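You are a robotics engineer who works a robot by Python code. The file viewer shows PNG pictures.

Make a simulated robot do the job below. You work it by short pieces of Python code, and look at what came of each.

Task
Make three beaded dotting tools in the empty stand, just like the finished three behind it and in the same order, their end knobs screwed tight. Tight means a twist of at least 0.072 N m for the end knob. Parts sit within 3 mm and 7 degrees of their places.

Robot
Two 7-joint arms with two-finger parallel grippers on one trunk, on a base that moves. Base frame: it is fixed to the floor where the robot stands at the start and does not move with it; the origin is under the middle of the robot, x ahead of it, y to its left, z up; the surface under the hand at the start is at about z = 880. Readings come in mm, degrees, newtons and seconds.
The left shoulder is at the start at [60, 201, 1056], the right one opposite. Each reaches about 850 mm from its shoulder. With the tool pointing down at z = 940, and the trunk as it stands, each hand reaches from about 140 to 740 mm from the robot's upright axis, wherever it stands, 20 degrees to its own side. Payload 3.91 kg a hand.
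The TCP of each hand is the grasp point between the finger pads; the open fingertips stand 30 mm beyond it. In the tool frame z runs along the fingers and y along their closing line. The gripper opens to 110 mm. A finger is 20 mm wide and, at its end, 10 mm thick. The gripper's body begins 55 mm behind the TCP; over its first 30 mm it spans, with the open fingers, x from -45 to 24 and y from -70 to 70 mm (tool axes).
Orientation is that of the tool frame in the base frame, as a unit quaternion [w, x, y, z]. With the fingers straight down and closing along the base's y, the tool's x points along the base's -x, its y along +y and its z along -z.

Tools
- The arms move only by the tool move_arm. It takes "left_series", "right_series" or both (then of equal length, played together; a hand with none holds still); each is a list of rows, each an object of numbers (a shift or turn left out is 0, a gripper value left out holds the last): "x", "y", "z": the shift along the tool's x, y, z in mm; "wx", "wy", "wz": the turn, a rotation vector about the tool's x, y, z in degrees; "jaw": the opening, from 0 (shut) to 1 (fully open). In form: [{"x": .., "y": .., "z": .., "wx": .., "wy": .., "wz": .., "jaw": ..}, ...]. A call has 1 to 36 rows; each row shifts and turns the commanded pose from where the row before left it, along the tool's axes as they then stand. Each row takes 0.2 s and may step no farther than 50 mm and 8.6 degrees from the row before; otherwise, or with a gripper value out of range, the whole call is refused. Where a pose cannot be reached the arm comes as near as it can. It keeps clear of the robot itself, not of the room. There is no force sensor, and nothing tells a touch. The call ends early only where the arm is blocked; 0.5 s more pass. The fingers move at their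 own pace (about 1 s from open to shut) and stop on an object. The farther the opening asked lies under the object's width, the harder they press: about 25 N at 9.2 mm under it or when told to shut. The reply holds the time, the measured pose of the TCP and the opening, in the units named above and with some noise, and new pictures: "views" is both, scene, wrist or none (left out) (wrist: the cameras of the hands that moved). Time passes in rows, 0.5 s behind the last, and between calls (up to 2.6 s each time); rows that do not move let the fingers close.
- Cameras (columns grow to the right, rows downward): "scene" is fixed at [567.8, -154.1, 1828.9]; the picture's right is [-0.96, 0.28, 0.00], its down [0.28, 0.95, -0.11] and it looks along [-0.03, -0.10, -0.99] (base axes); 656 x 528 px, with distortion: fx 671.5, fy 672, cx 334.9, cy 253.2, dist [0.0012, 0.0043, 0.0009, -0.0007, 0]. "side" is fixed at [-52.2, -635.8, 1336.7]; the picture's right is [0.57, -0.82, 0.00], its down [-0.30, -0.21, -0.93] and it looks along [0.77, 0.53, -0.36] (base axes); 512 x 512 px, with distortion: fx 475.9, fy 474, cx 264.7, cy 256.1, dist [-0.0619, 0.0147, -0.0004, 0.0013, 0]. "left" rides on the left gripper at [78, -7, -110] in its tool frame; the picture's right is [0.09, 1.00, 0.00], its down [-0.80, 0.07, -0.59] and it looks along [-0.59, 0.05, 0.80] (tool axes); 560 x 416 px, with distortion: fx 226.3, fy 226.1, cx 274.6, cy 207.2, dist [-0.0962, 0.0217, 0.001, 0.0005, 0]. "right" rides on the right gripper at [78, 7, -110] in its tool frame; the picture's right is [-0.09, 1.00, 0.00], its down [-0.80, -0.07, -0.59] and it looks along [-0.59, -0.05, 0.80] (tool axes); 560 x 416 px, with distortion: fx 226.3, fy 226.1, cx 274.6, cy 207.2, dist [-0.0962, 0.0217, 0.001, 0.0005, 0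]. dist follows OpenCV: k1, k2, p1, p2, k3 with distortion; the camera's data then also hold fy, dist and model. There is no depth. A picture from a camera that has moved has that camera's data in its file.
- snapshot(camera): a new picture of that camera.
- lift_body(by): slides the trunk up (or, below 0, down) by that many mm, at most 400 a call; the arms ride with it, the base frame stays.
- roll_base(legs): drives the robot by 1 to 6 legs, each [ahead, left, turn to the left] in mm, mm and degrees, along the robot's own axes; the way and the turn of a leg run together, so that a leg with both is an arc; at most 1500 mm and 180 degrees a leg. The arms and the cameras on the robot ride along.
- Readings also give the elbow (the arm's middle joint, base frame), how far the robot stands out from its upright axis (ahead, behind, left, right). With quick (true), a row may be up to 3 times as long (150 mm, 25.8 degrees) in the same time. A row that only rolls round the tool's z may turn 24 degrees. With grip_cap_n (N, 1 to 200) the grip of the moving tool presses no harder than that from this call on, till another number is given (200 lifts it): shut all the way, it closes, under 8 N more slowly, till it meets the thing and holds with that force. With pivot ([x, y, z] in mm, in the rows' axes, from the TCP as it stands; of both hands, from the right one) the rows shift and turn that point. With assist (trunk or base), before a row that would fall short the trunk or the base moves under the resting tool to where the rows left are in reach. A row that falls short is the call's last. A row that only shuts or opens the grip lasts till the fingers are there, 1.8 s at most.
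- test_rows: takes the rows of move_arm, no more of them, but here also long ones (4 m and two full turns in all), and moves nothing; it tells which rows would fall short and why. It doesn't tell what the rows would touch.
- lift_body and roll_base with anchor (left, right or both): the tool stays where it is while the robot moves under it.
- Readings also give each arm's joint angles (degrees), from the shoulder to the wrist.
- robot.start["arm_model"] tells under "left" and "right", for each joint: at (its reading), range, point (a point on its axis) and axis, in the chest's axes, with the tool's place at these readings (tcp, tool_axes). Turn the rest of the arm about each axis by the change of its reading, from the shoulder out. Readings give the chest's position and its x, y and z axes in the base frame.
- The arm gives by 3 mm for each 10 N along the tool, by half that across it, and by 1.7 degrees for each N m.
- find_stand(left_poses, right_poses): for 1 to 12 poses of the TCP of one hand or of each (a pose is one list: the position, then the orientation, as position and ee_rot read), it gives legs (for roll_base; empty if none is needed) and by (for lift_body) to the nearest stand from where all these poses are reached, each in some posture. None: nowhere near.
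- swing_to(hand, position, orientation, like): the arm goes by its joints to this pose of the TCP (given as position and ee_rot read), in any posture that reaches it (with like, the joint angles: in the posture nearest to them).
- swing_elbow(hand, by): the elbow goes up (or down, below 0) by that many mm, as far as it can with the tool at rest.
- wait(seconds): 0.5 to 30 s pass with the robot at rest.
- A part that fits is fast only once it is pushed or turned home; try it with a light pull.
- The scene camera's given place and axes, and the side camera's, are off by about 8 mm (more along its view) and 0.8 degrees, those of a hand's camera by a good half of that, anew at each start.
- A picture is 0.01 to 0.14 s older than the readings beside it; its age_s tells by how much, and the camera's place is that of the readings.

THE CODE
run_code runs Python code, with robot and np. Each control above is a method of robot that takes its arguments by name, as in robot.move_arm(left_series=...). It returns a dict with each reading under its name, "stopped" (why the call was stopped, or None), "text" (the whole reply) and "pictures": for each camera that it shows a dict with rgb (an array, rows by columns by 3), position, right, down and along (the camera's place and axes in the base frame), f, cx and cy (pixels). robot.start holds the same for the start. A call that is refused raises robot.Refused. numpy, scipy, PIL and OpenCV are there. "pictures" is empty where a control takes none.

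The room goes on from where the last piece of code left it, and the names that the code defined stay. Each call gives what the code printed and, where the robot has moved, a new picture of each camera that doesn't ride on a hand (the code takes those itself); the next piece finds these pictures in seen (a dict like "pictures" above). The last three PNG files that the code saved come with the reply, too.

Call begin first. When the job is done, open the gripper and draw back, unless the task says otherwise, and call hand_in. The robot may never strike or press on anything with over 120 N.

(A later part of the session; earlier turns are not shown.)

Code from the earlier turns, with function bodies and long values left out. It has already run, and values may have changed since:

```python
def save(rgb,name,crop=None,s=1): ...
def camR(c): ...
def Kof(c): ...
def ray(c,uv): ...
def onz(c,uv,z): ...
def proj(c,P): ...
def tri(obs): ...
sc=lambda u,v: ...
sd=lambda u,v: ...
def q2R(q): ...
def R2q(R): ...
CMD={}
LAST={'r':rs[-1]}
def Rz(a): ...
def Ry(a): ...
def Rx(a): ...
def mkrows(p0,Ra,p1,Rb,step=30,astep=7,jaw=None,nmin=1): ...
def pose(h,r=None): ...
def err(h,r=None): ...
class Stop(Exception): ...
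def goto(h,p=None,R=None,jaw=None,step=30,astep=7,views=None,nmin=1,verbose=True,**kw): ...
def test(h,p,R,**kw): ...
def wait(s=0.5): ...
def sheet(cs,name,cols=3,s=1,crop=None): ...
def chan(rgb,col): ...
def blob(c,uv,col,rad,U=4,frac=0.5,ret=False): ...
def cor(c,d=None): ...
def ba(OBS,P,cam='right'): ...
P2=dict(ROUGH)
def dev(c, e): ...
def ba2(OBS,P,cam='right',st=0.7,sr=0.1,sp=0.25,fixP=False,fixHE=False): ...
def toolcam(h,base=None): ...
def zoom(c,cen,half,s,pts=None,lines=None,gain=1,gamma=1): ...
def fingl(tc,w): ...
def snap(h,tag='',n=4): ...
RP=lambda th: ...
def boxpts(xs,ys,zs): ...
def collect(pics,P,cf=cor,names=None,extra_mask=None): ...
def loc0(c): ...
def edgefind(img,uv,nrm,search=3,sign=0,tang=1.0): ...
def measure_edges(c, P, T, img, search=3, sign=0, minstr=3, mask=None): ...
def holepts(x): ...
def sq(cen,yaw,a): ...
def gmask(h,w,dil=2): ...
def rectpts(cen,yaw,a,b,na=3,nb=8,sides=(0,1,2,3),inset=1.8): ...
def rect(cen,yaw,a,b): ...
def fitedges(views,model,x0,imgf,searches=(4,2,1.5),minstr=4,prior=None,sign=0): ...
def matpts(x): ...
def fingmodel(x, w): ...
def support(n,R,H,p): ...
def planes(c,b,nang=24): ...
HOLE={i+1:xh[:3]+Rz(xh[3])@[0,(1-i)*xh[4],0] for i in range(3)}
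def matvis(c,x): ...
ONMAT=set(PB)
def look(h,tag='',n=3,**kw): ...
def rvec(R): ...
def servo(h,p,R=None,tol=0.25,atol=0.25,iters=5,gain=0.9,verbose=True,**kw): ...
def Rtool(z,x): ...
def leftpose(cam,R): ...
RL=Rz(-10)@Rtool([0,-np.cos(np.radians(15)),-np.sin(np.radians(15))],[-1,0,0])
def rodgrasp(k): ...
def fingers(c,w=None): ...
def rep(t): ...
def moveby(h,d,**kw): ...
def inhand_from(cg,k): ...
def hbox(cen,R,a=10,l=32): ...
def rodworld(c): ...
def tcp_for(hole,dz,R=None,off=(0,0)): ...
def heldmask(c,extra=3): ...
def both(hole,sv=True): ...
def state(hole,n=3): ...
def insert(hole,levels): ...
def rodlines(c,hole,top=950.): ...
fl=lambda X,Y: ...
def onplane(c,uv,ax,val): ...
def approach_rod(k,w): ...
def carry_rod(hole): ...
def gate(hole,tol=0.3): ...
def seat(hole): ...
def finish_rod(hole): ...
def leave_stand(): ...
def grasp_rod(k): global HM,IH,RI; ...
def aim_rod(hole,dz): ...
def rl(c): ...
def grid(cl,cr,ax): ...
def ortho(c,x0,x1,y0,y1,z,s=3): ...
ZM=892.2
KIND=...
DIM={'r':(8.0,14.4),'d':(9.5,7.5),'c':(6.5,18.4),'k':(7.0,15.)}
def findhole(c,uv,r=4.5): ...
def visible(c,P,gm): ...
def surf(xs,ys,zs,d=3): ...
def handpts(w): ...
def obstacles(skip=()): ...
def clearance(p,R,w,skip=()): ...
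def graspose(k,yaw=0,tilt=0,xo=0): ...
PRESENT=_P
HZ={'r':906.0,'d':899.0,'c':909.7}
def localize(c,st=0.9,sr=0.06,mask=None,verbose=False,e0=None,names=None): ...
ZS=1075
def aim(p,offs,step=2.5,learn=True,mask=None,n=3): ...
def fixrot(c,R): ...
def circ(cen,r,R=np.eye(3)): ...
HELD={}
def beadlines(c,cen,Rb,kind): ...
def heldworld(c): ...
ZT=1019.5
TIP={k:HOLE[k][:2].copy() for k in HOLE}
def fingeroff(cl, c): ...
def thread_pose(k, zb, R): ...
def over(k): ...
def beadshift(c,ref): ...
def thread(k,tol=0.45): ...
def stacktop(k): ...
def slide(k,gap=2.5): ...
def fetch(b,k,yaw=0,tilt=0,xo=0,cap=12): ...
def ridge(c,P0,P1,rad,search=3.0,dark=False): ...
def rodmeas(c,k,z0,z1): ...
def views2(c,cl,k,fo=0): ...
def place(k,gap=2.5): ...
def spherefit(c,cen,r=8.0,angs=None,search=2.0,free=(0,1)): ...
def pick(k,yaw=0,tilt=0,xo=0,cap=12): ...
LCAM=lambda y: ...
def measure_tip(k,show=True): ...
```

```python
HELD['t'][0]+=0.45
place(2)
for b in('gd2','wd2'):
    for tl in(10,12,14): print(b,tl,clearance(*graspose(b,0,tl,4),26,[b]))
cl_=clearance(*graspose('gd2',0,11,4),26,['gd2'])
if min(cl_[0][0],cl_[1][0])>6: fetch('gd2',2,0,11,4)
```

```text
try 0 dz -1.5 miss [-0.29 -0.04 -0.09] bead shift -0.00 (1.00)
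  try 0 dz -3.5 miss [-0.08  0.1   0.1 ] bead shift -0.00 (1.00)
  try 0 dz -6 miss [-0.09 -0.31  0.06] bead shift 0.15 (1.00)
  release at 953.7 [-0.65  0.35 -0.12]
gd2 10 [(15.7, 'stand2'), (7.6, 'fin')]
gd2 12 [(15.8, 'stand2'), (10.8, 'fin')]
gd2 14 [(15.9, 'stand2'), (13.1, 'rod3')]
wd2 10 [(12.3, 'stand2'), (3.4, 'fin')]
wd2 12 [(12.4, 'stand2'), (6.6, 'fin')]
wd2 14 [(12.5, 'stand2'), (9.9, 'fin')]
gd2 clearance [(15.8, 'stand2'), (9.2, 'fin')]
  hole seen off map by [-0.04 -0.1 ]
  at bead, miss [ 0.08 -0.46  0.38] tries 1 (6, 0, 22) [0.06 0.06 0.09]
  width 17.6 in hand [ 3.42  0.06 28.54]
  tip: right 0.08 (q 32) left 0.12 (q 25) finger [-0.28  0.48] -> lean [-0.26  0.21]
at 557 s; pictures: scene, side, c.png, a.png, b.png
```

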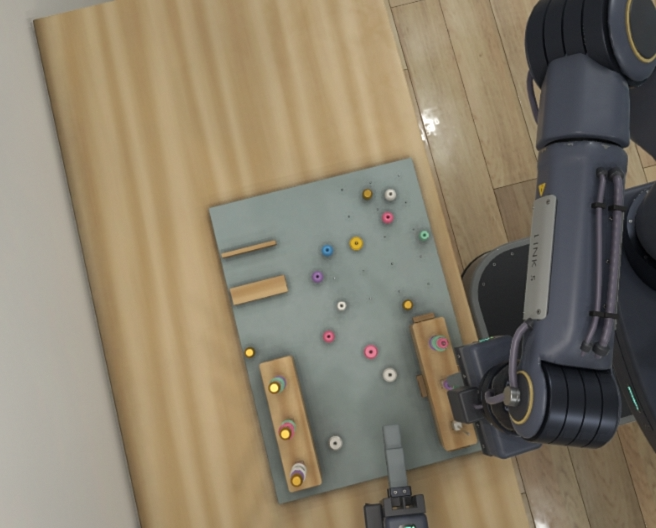

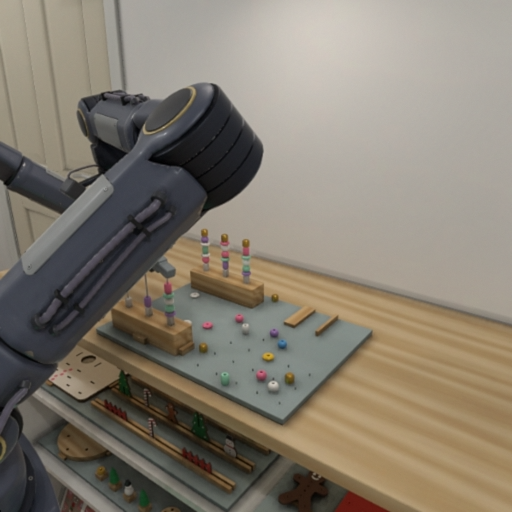

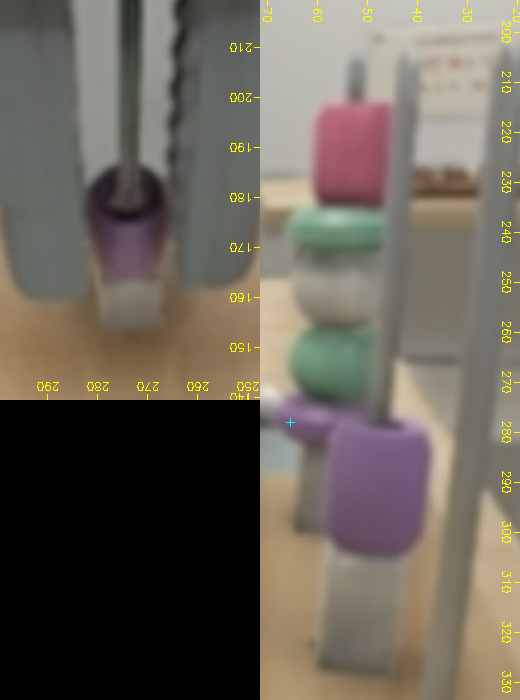

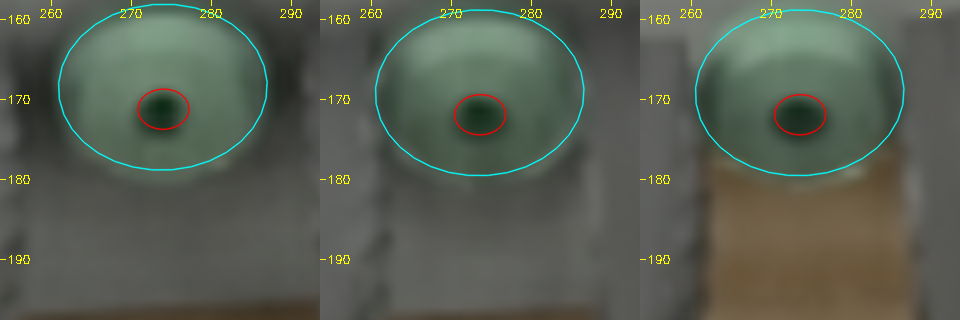

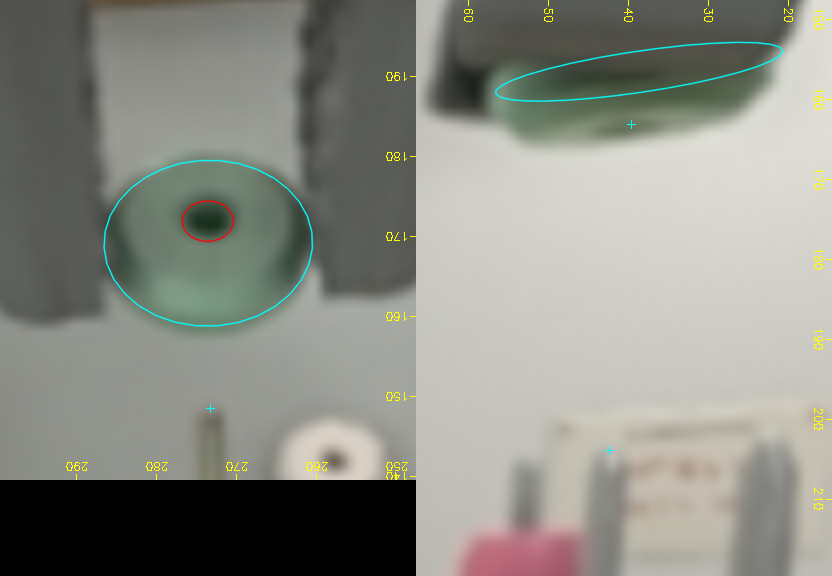

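```python
place(2)
print([(y,clearance(*graspose('pr1',y),23,['pr1'])) for y in(-40,-50,-60,-70)])
fetch('pr1',2,-52)
```

```text
try 2 dz -1.5 miss [-0.39 -0.29 -0.32] bead shift -0.00 (1.00)
  try 2 dz -3.5 miss [-0.2   0.24 -0.24] bead shift 0.15 (0.99)
  try 2 dz -6 miss [-0.23  0.11 -0.6 ] bead shift -0.00 (0.96)
  release at 972.1 [-0.94  0.46  0.46]
[(-40, [(1.3, 'wr2'), (74.1, 'knobA')]), (-50, [(0.6, 'wr2'), (74.1, 'knobA')]), (-60, [(2.5, 'wr2'), (73.9, 'rod3')]), (-70, [(6.0, 'wr2'), (68.4, 'rod3')])]
pr1 clearance [(0.8, 'wr2'), (74.1, 'knobA')]
  hole seen off map by [-0.15 -0.1 ]
  at bead, miss [-0.41 -0.07  0.5 ] tries 2 (6, 0, 19) [0.12 0.14 0.18]
  width 15.1 in hand [ 0.12  0.63 26.46]
  tip: right 0.00 (q 23) left -0.24 (q 24) finger [-0.29  0.07] -> lean [-0.39  0.23]
at 600 s; pictures: scene, side, c.png, a.png, b.png
```

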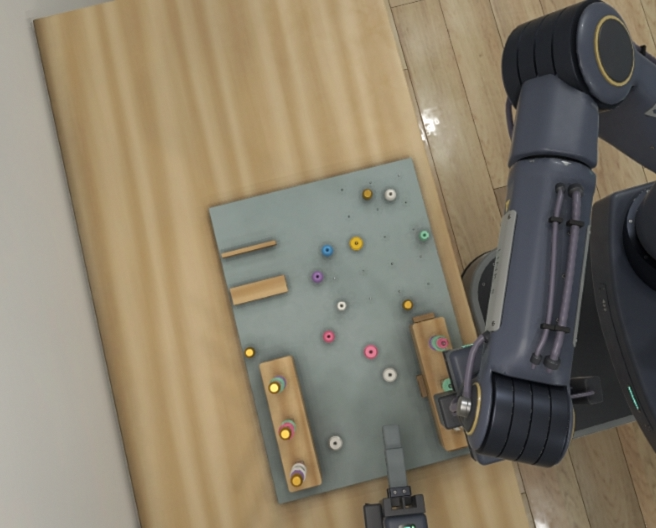

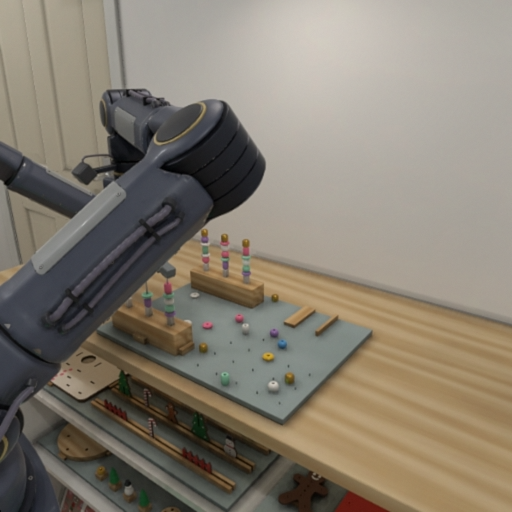

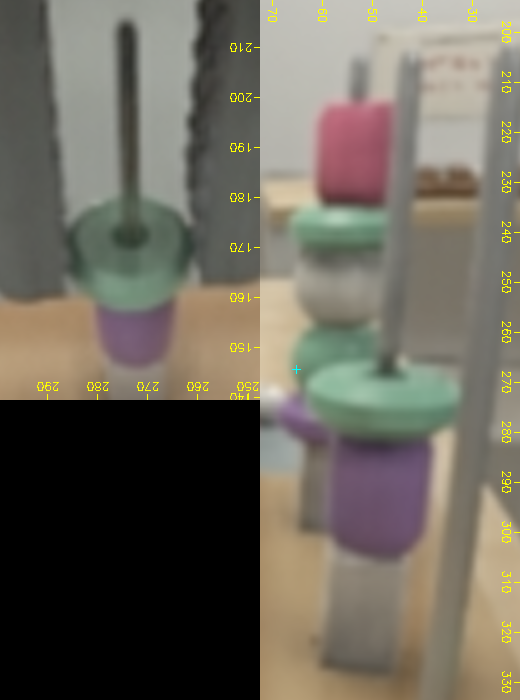

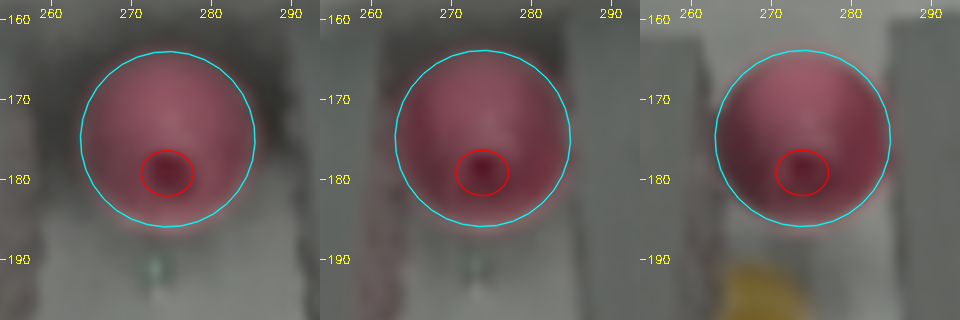

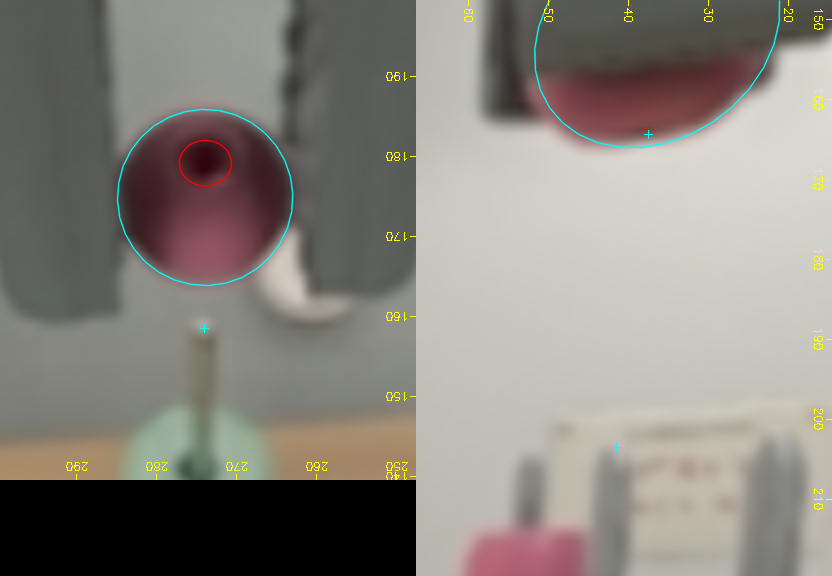

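```python
HELD['t']+=[-0.25,0,0.4]
place(2)
def bestyaw(b,ys=range(-80,61,10)):
    w=2*DIM[KIND[b]][0]+7; L=[(y,clearance(*graspose(b,y),w,[b])) for y in ys]
    best=max(L,key=lambda t:min(t[1][0][0],t[1][1][0]+(9 if 'rod' in t[1][1][1] and t[1][1][0]>2.4 else 0),8)-abs(t[0])*0.01); print(best); return best
y,cl_=bestyaw('wr2')
if cl_[0][0]>2: fetch('wr2',2,y)
```

```text
try 0 dz -1.5 miss [ 0.11 -0.3   0.34] bead shift -0.00 (1.00)
  try 0 dz -3.5 miss [ 0.22 -0.18 -0.35] bead shift -0.00 (1.00)
  try 0 dz -6 miss [0.43 0.25 0.54] bead shift -0.00 (1.00)
  release at 979.6 [-0.24 -0.26  0.53]
(0, [(8.0, 'pin'), (70.7, 'gcyl')])
wr2 clearance [(8.0, 'pin'), (70.7, 'gcyl')]
  hole seen off map by [ 0.51 -0.22]
  at bead, miss [0.26 0.54 0.17] tries 1 (3, 0, 8) [0.13 0.09 0.2 ]
  width 14.9 in hand [-0.15 -0.72 26.78]
  tip: right 0.00 (q 18) left 0.24 (q 22) finger [-0.23  0.18] -> lean [-0.13  0.2 ]
at 636 s; pictures: scene, side, c.png, a.png, b.png
```

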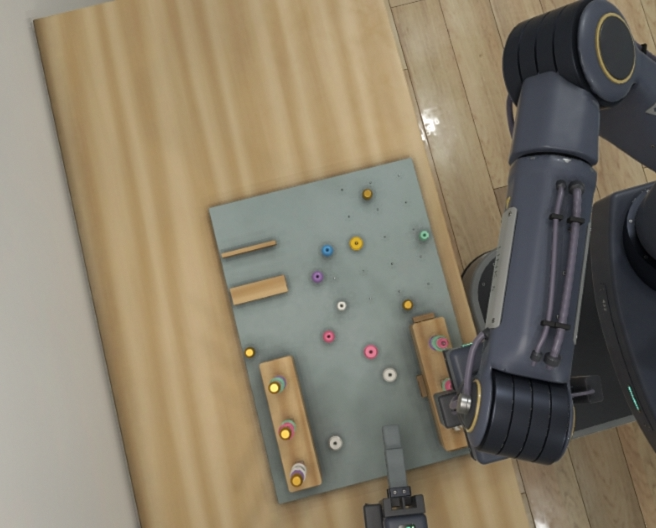

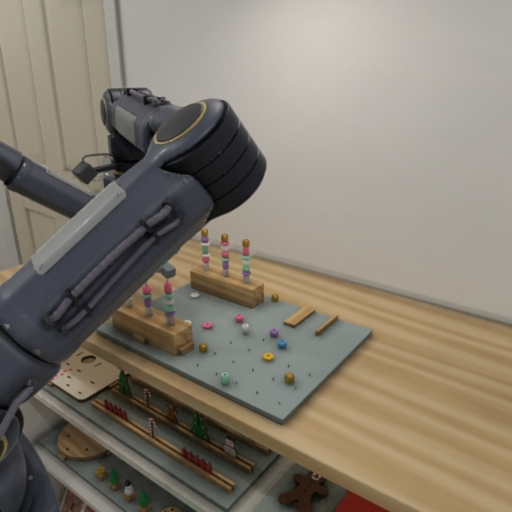

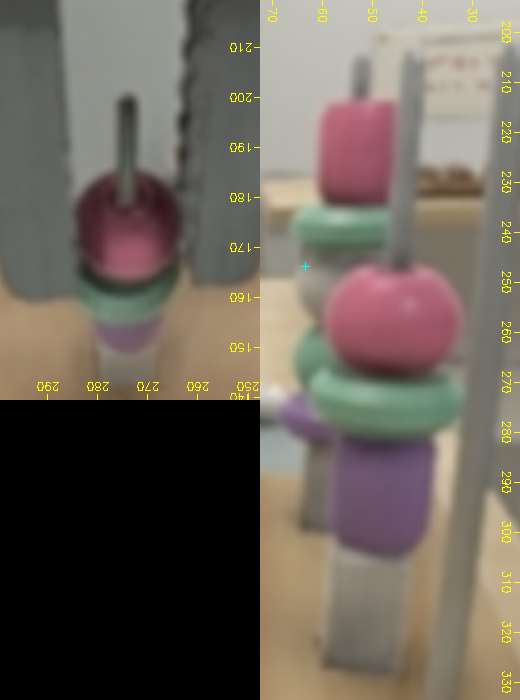

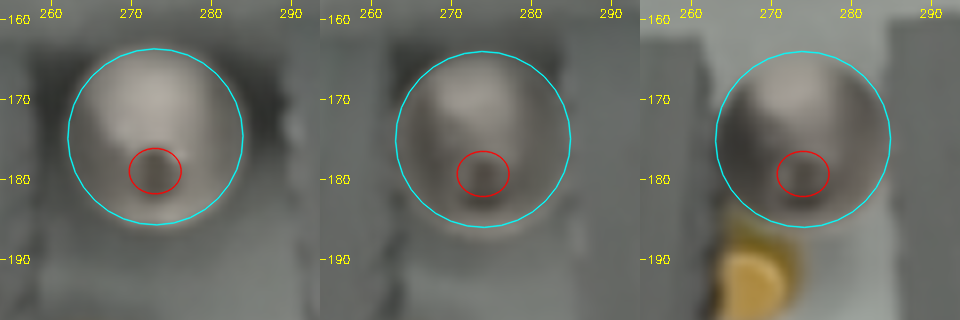

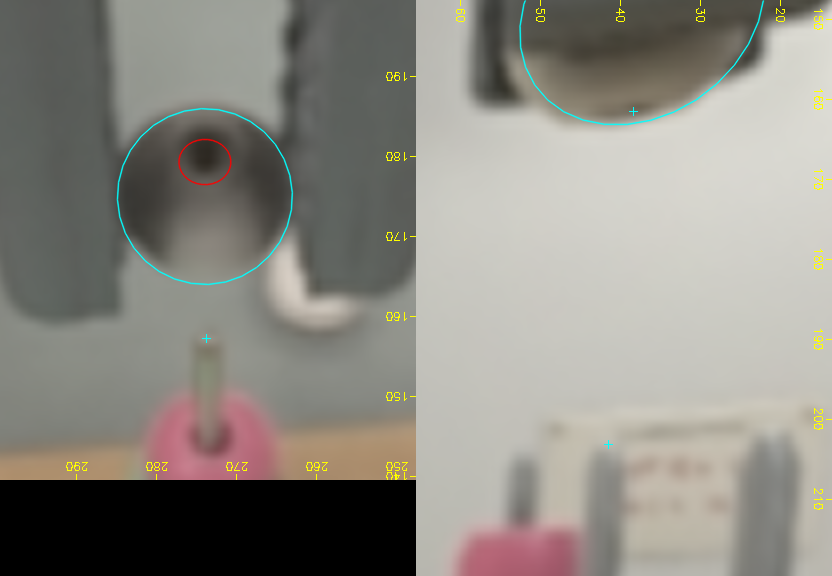

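```python
HELD['t']+=[-0.45,0,0.3]
place(2)
print(clearance(*graspose('pd',-60),26,['pd']))
fetch('pd',2,-60)
```

```text
try 0 dz -1.5 miss [-0.18  0.13  0.41] bead shift -0.00 (1.00)
  try 0 dz -3.5 miss [-0.33 -0.23  0.06] bead shift -0.00 (1.00)
  try 0 dz -6 miss [-0.02 -0.33  0.14] bead shift -0.00 (1.00)
  release at 994.0 [-0.22 -0.48  0.13]
[(22.0, 'wd1'), (15.2, 'rod3')]
pd clearance [(22.0, 'wd1'), (15.2, 'rod3')]
  hole seen off map by [-0.35  0.12]
  at bead, miss [ 0.03  0.22 -0.88] tries 1 (3, 0, 4) [0.1  0.1  0.16]
  width 17.8 in hand [-0.05  0.32 27.44]
  tip: right -0.02 (q 42) left -0.38 (q 23) finger [-0.53  0.02] -> lean [-0.26  0.19]
at 673 s; pictures: scene, side, c.png, a.png, b.png
```

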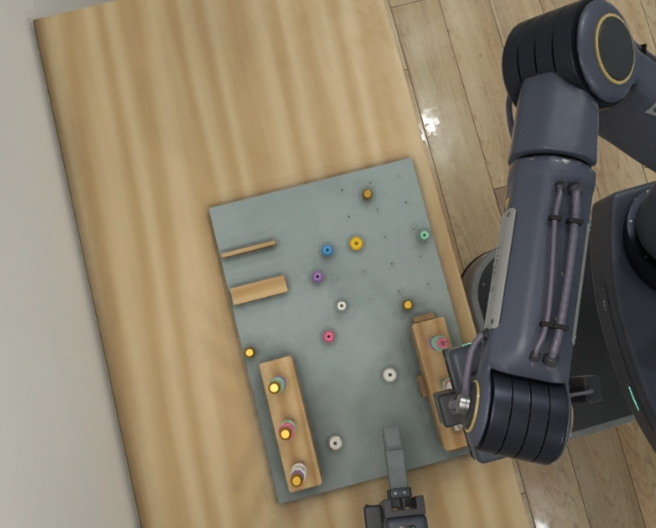

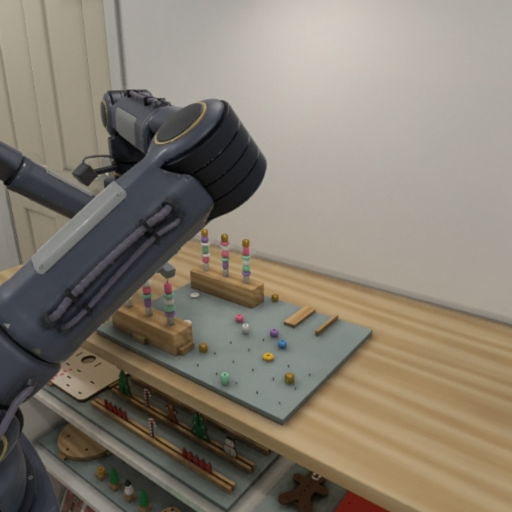

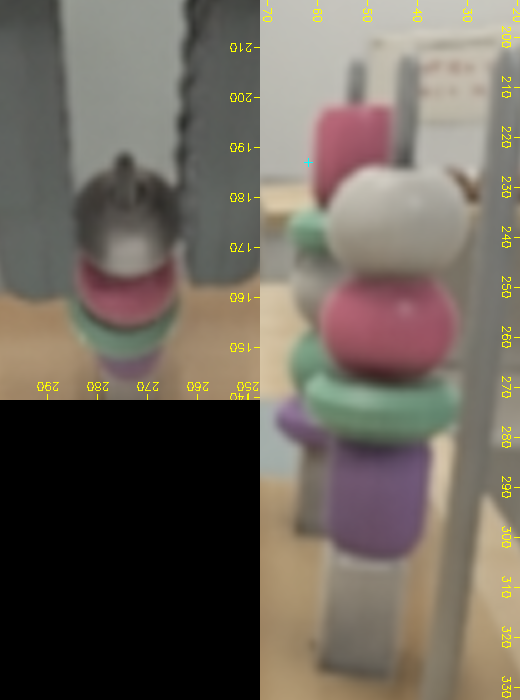

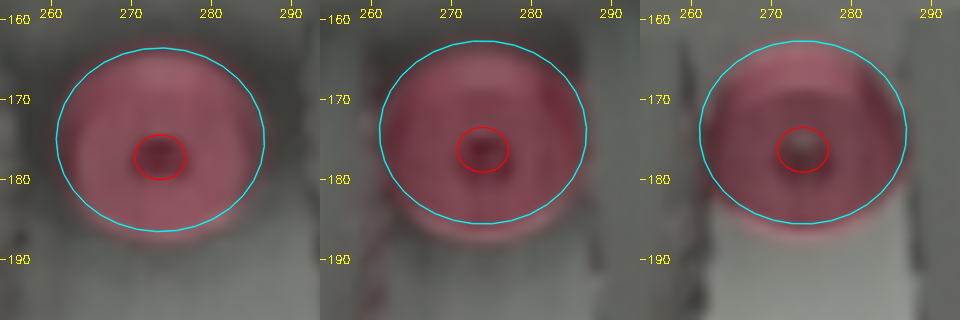

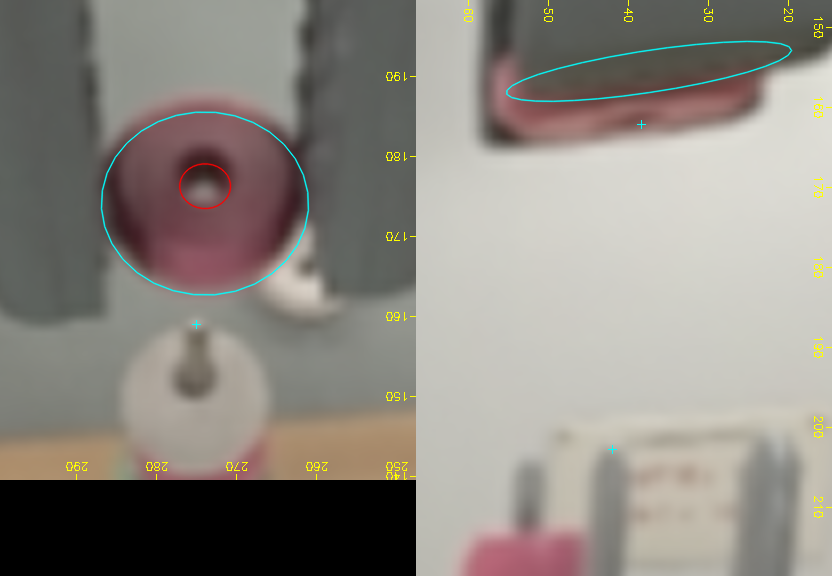

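```python
HELD['t']+=[-0.9,0,0]
place(2)
fetch('pr2',1,20)
```

```text
try 3 dz -1.5 miss [-0.58  0.69 -0.26] bead shift -0.00 (0.99)
  try 3 dz -3.5 miss [-0.34  0.19  0.2 ] bead shift -0.30 (0.96)
  try 3 dz -6 miss [-0.46 -0.02  0.4 ] bead shift 0.15 (0.95)
  release at 1008.4000000000001 [-0.55  0.2   0.52]
pr2 clearance [(22.8, 'wcyl'), (29.6, 'fin')]
  hole seen off map by [ 0.4  -0.33]
  at bead, miss [-0.65 -0.34 -0.49] tries 2 (5, 0, 20) [0.08 0.07 0.1 ]
  width 15.0 in hand [-0.45  0.12 26.73]
  tip: right 0.00 (q 21) left -0.96 (q 23) finger [-0.84 -0.24] -> lean [-0.43  0.04]
at 714 s; pictures: scene, side, c.png, a.png, b.png
```

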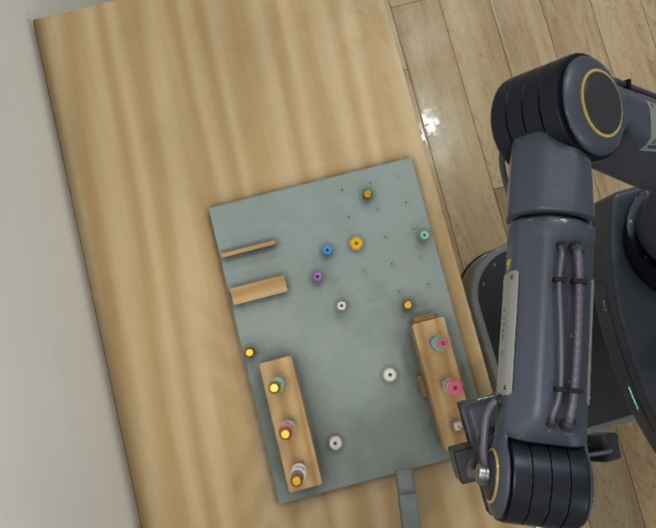

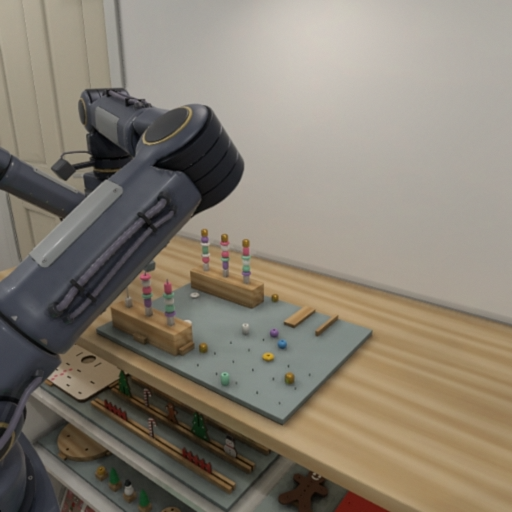

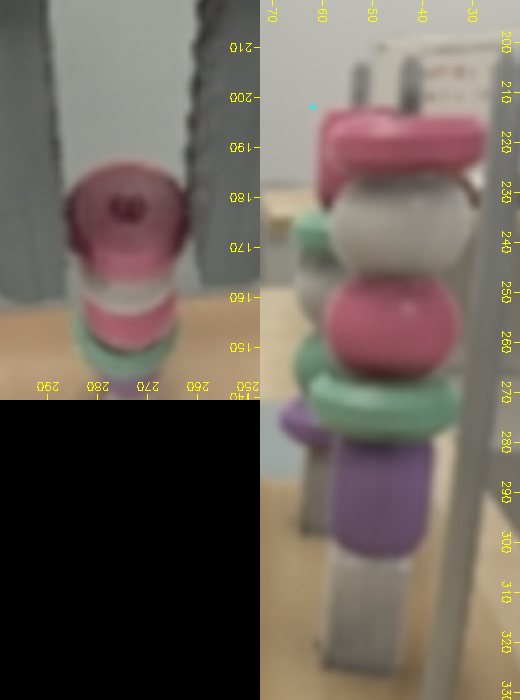

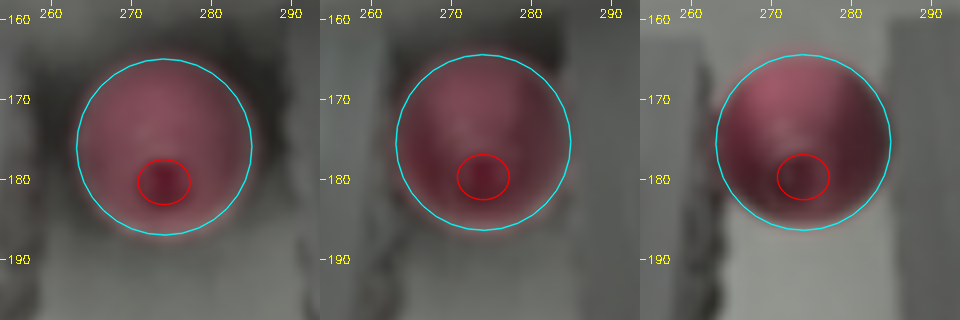

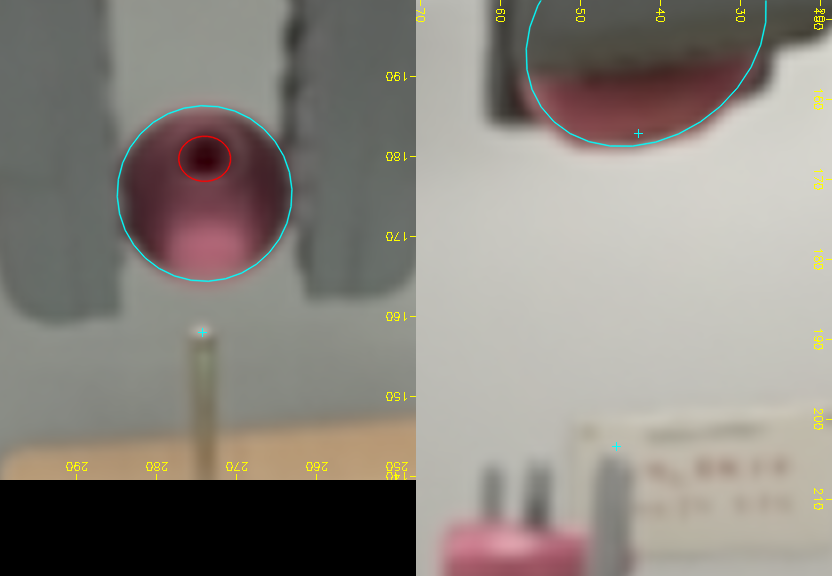

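```python
place(1)
fetch('wd1',1,0)
```

```text
try 0 dz -1.5 miss [-0.35 -0.32 -0.21] bead shift -0.00 (1.00)
  try 0 dz -3.5 miss [-0.14  0.49  0.13] bead shift -0.00 (1.00)
  try 0 dz -6 miss [-0.56 -0.04  0.26] bead shift -0.00 (1.00)
  release at 953.7 [-0.14 -0.02  0.32]
wd1 clearance [(22.1, 'blk'), (2.5, 'rod2')]
  hole seen off map by [0.14 0.  ]
  at bead, miss [-0.33 -0.31  0.35] tries 1 (2, 0, 15) [0.33 0.16 0.18]
  width 17.6 in hand [-0.35 -0.34 27.84]
  tip: right 0.10 (q 21) left -0.30 (q 21) finger [-0.64 -0.17] -> lean [-0.31  0.12]
at 753 s; pictures: scene, side, c.png, a.png, b.png
```

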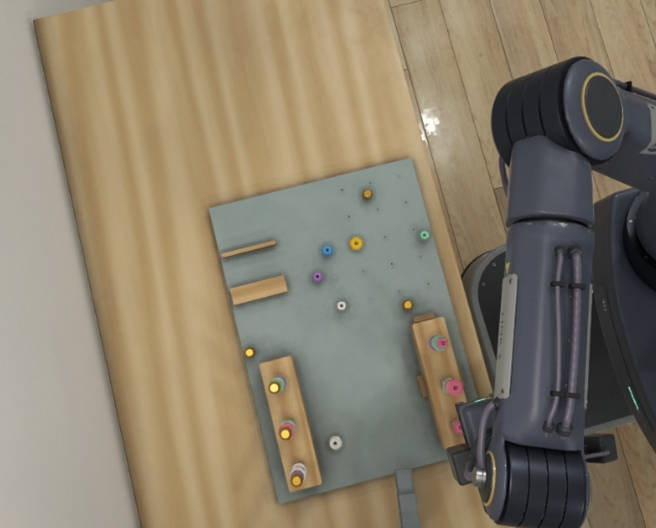

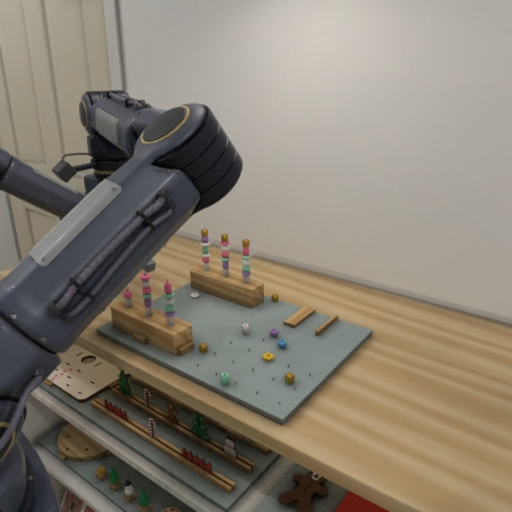

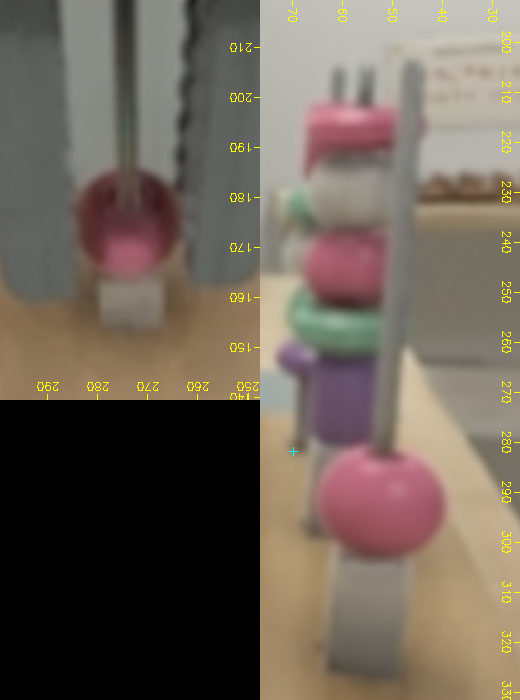

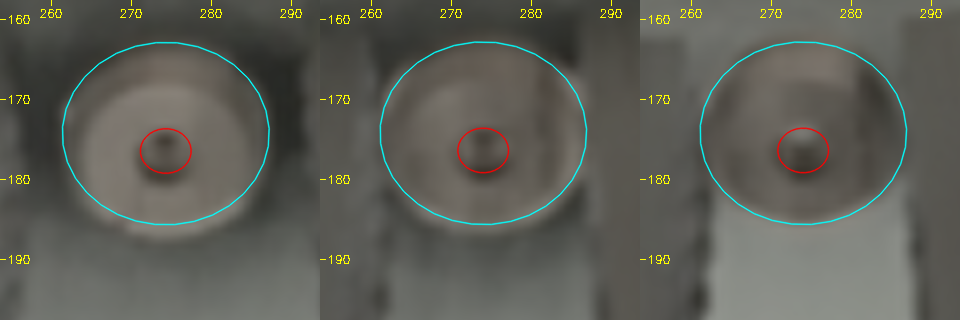

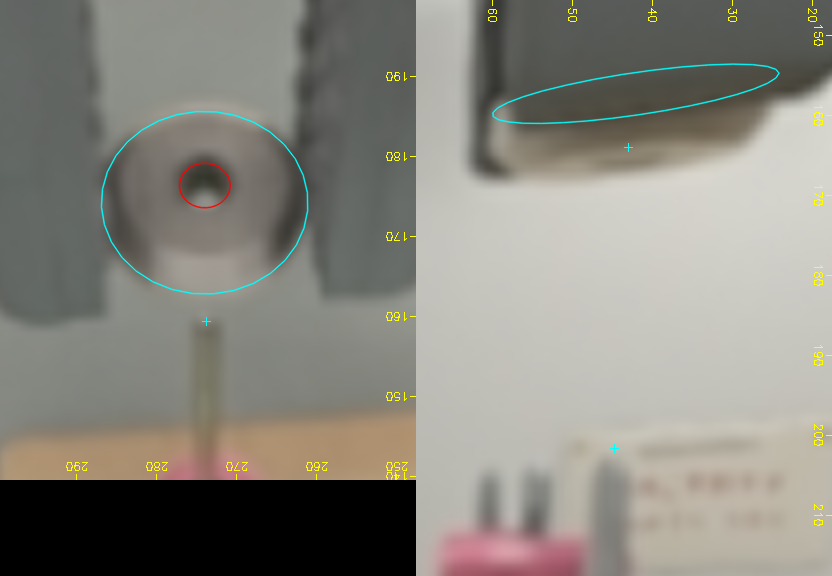

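```python
HELD['t']+=[-0.2,0,0.2]
place(1)
y,cl_=bestyaw('gcyl')
if cl_[0][0]>2: fetch('gcyl',1,y)
```

```text
try 0 dz -1.5 miss [ 0.2   0.45 -0.55] bead shift -0.00 (1.00)
  try 0 dz -3.5 miss [ 0.4   0.15 -0.05] bead shift -0.15 (0.98)
  try 0 dz -6 miss [0.3  0.69 0.14] bead shift -0.15 (0.97)
  release at 968.1 [-0.24  0.12  0.63]
(-70, [(6.8, 'pin'), (49.0, 'rod3')])
gcyl clearance [(6.8, 'pin'), (49.0, 'rod3')]
  hole seen off map by [-0.08 -0.01]
  at bead, miss [ 0.37  0.51 -0.18] tries 1 (2, 0, 4) [0.11 0.13 0.21]
  width 11.6 in hand [ 0.12 -0.05 26.22]
  tip: right 0.02 (q 28) left -0.45 (q 24) finger [-0.82 -0.26] -> lean [-0.23  0.13]
at 792 s; pictures: scene, side, c.png, a.png, b.png
```

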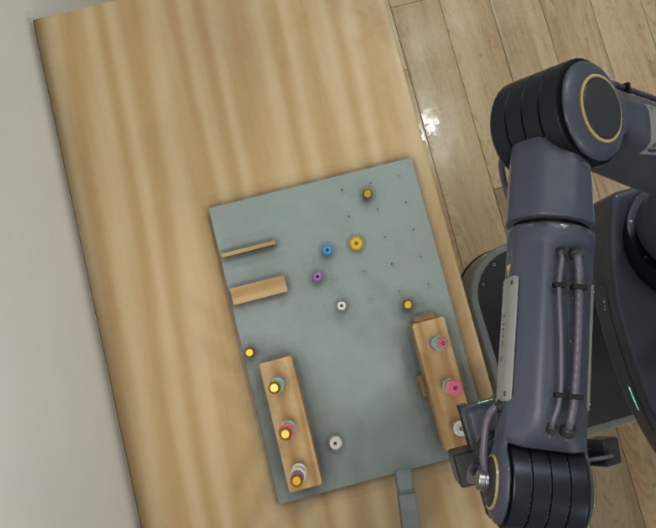

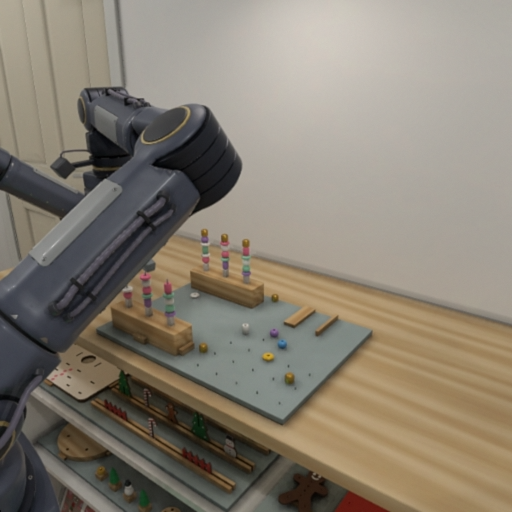

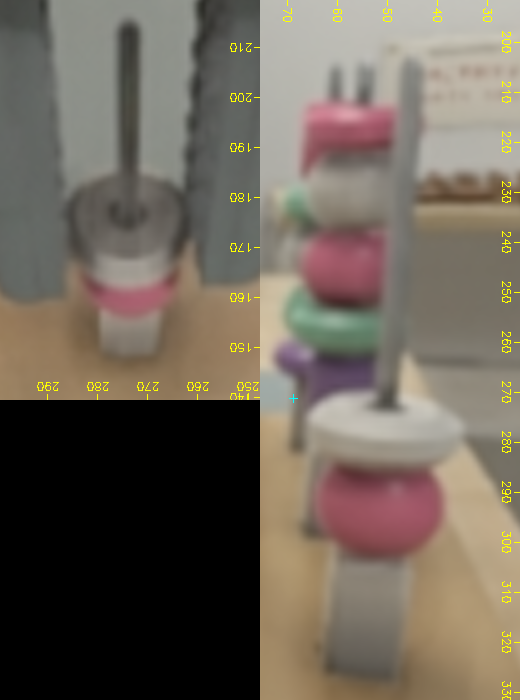

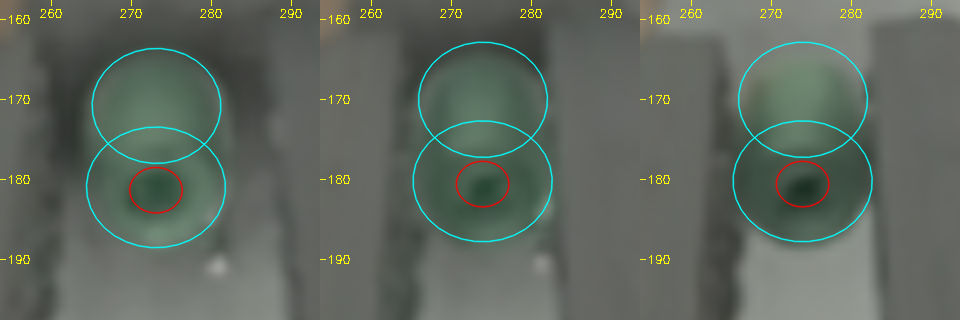

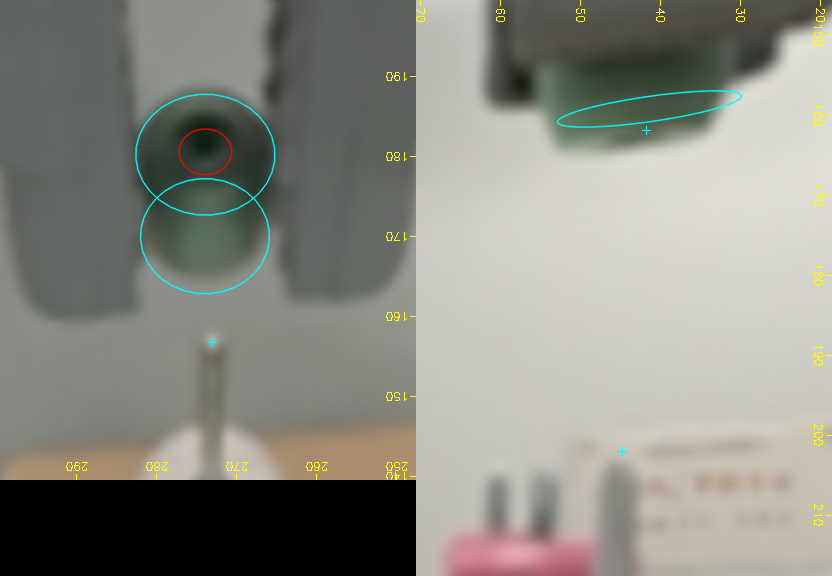

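```python
HELD['t']+=[-0.95,0,0.2]
place(1)
cl_=clearance(*graspose('wd2',0,13.5,4),26,['wd2']); print(cl_)
if min(cl_[0][0],cl_[1][0])>6: fetch('wd2',1,0,13.5,4)
```

```text
try 0 dz -1.5 miss [-0.33  0.38 -0.32] bead shift -0.00 (1.00)
  try 0 dz -3.5 miss [-0.49  0.07  0.19] bead shift -0.00 (1.00)
  try 0 dz -6 miss [-0.51  0.69  0.08] bead shift -0.00 (1.00)
  release at 975.6 [-0.67  0.32  0.25]
[(12.5, 'stand2'), (9.1, 'fin')]
wd2 clearance [(12.5, 'stand2'), (9.1, 'fin')]
  hole seen off map by [-0.03  0.  ]
  at bead, miss [-0.2  -0.13 -0.65] tries 1 (1, 0, 22) [0.42 0.16 0.41]
  width 17.3 in hand [ 4.09  0.61 28.12]
  tip: right 0.09 (q 29) left -0.36 (q 24) finger [-1.2  -0.26] -> lean [0.15 0.19]
at 828 s; pictures: scene, side, c.png, a.png, b.png
```

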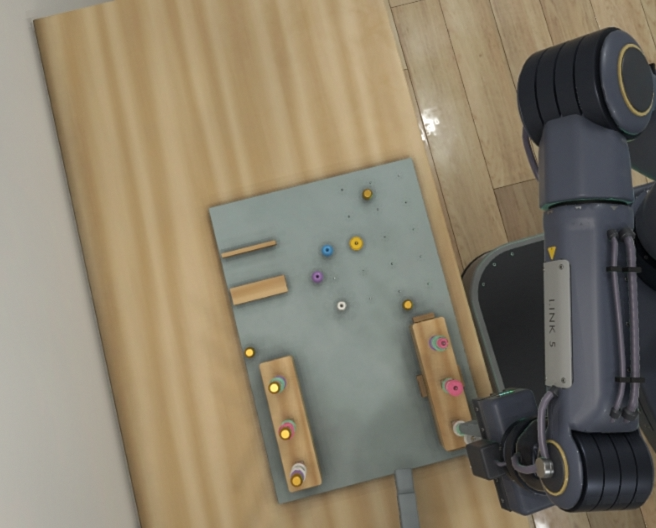

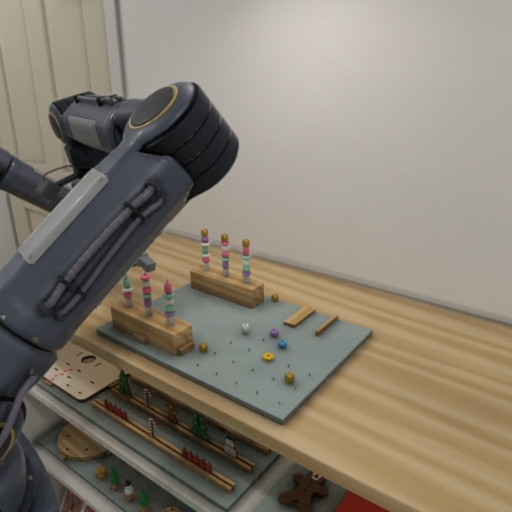

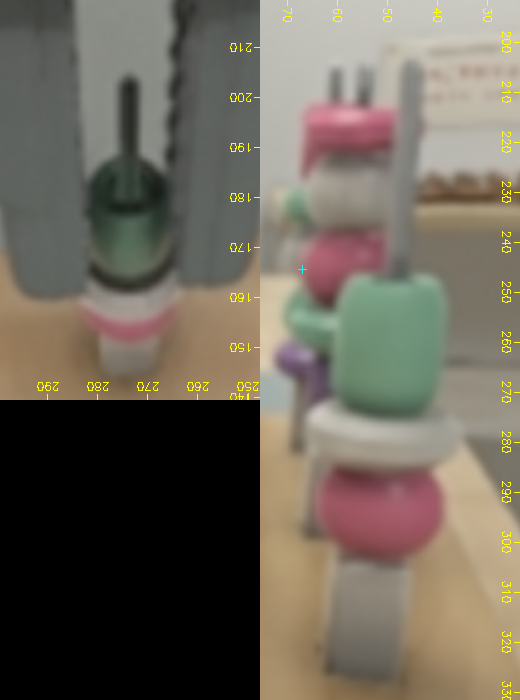

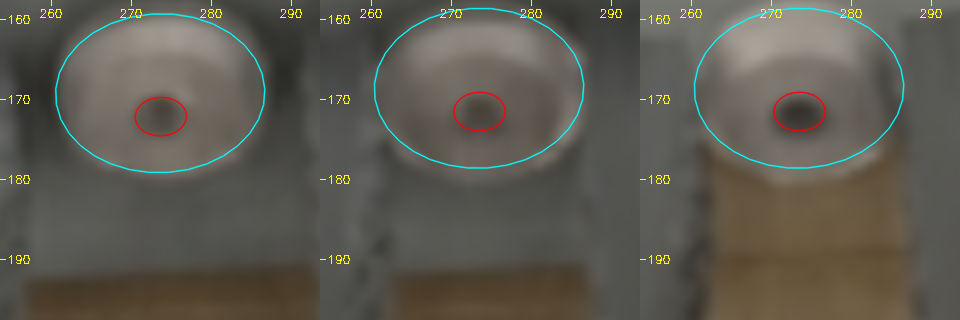

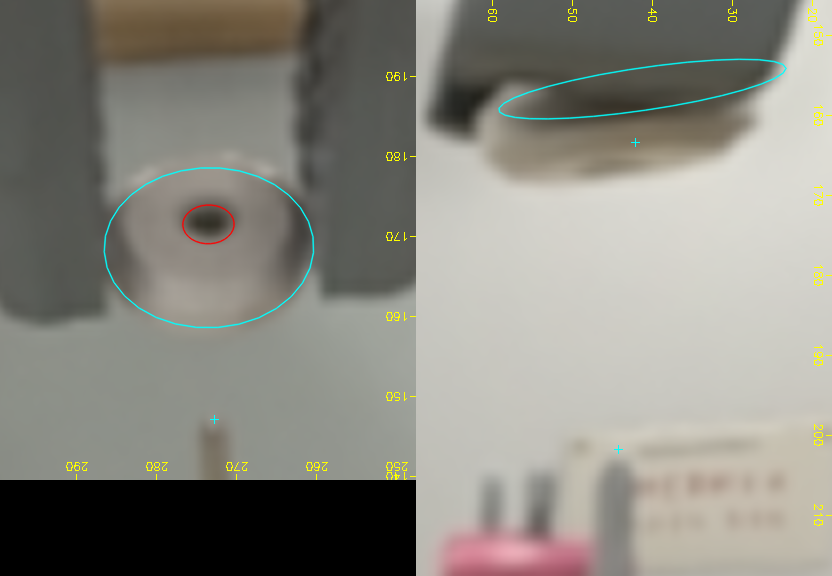

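```python
HELD['t']+=HELD['RT'].T@np.array([1.3,0,-1.3])
aim(thread_pose(1,ZT+12,HELD['RT']),HELD['offs'],4); aim(thread_pose(1,ZT+4,HELD['RT']),HELD['offs'],3)
c=look('right',n=6); cl=look('left',n=8,st=1.5,sr=0.15); print(c['tcp']-thread_pose(1,ZT+4,HELD['RT']),fingeroff(cl,c))
sheet(views2(c,cl,1,HELD['fo']),'a.png',2)
```

```text
[ 0.06 -0.36  0.1 ] [np.float64(-1.2342377476615805), np.float64(-0.3447665795590204)]
at 831 s; pictures: scene, side, a.png
```

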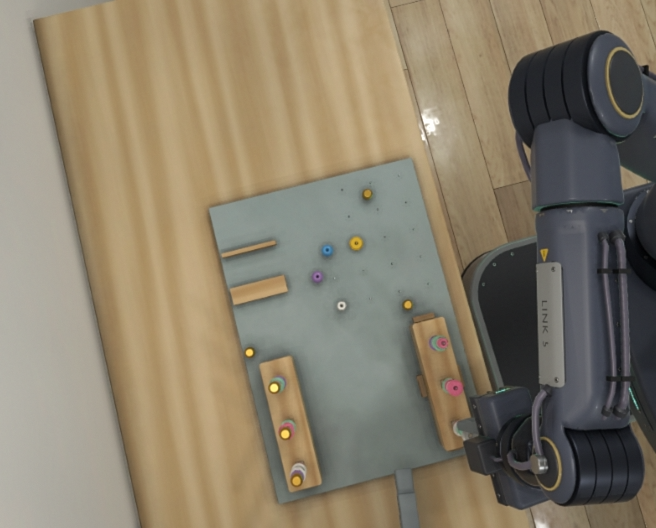

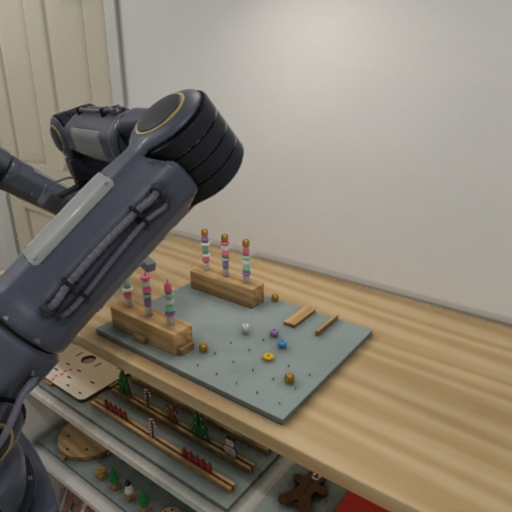

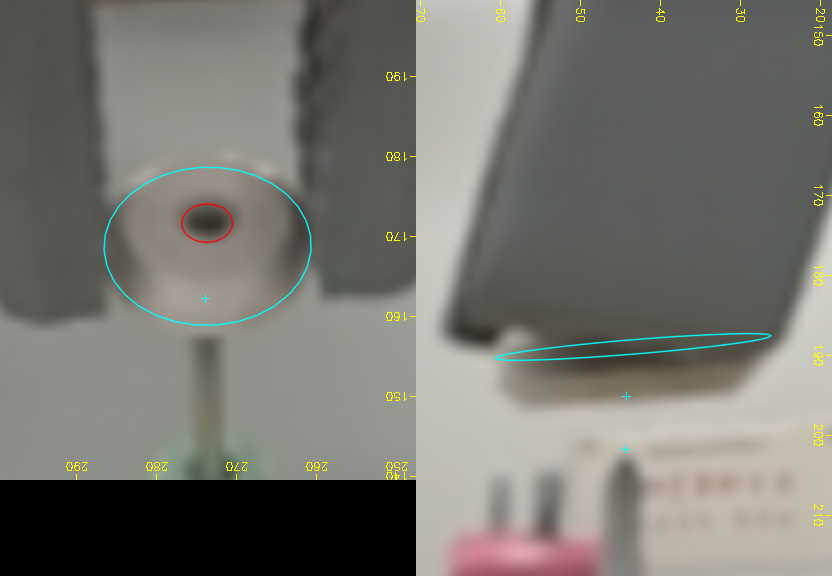

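```python
place(1)
TIP[1]=HOLE[1][:2]+[-0.25,0.13]
y,cl_=bestyaw('pur')
if cl_[0][0]>2: fetch('pur',1,y)
```

```text
try 0 dz -1.5 miss [-0.44  0.36  0.09] bead shift -0.00 (1.00)
  try 0 dz -3.5 miss [-0.63  0.21  0.21] bead shift -0.00 (1.00)
  try 0 dz -6 miss [-0.05 -0.42  0.8 ] bead shift 0.15 (1.00)
  release at 994.0 [0.36 0.04 0.14]
(0, [(8.5, 'blue'), (59.0, 'stand2')])
pur clearance [(8.5, 'blue'), (59.0, 'stand2')]
  hole seen off map by [ 0.6  -0.43]
  at bead, miss [ 0.05 -0.36  0.27] tries 1 (4, 0, 16) [0.08 0.07 0.19]
  width 14.9 in hand [-0.24 -0.63 27.2 ]
  tip: right 0.10 (q 71) left -0.30 (q 23) finger [-0.75 -0.3 ] -> lean [-0.01  0.2 ]
at 867 s; pictures: scene, side, c.png, a.png, b.png
```

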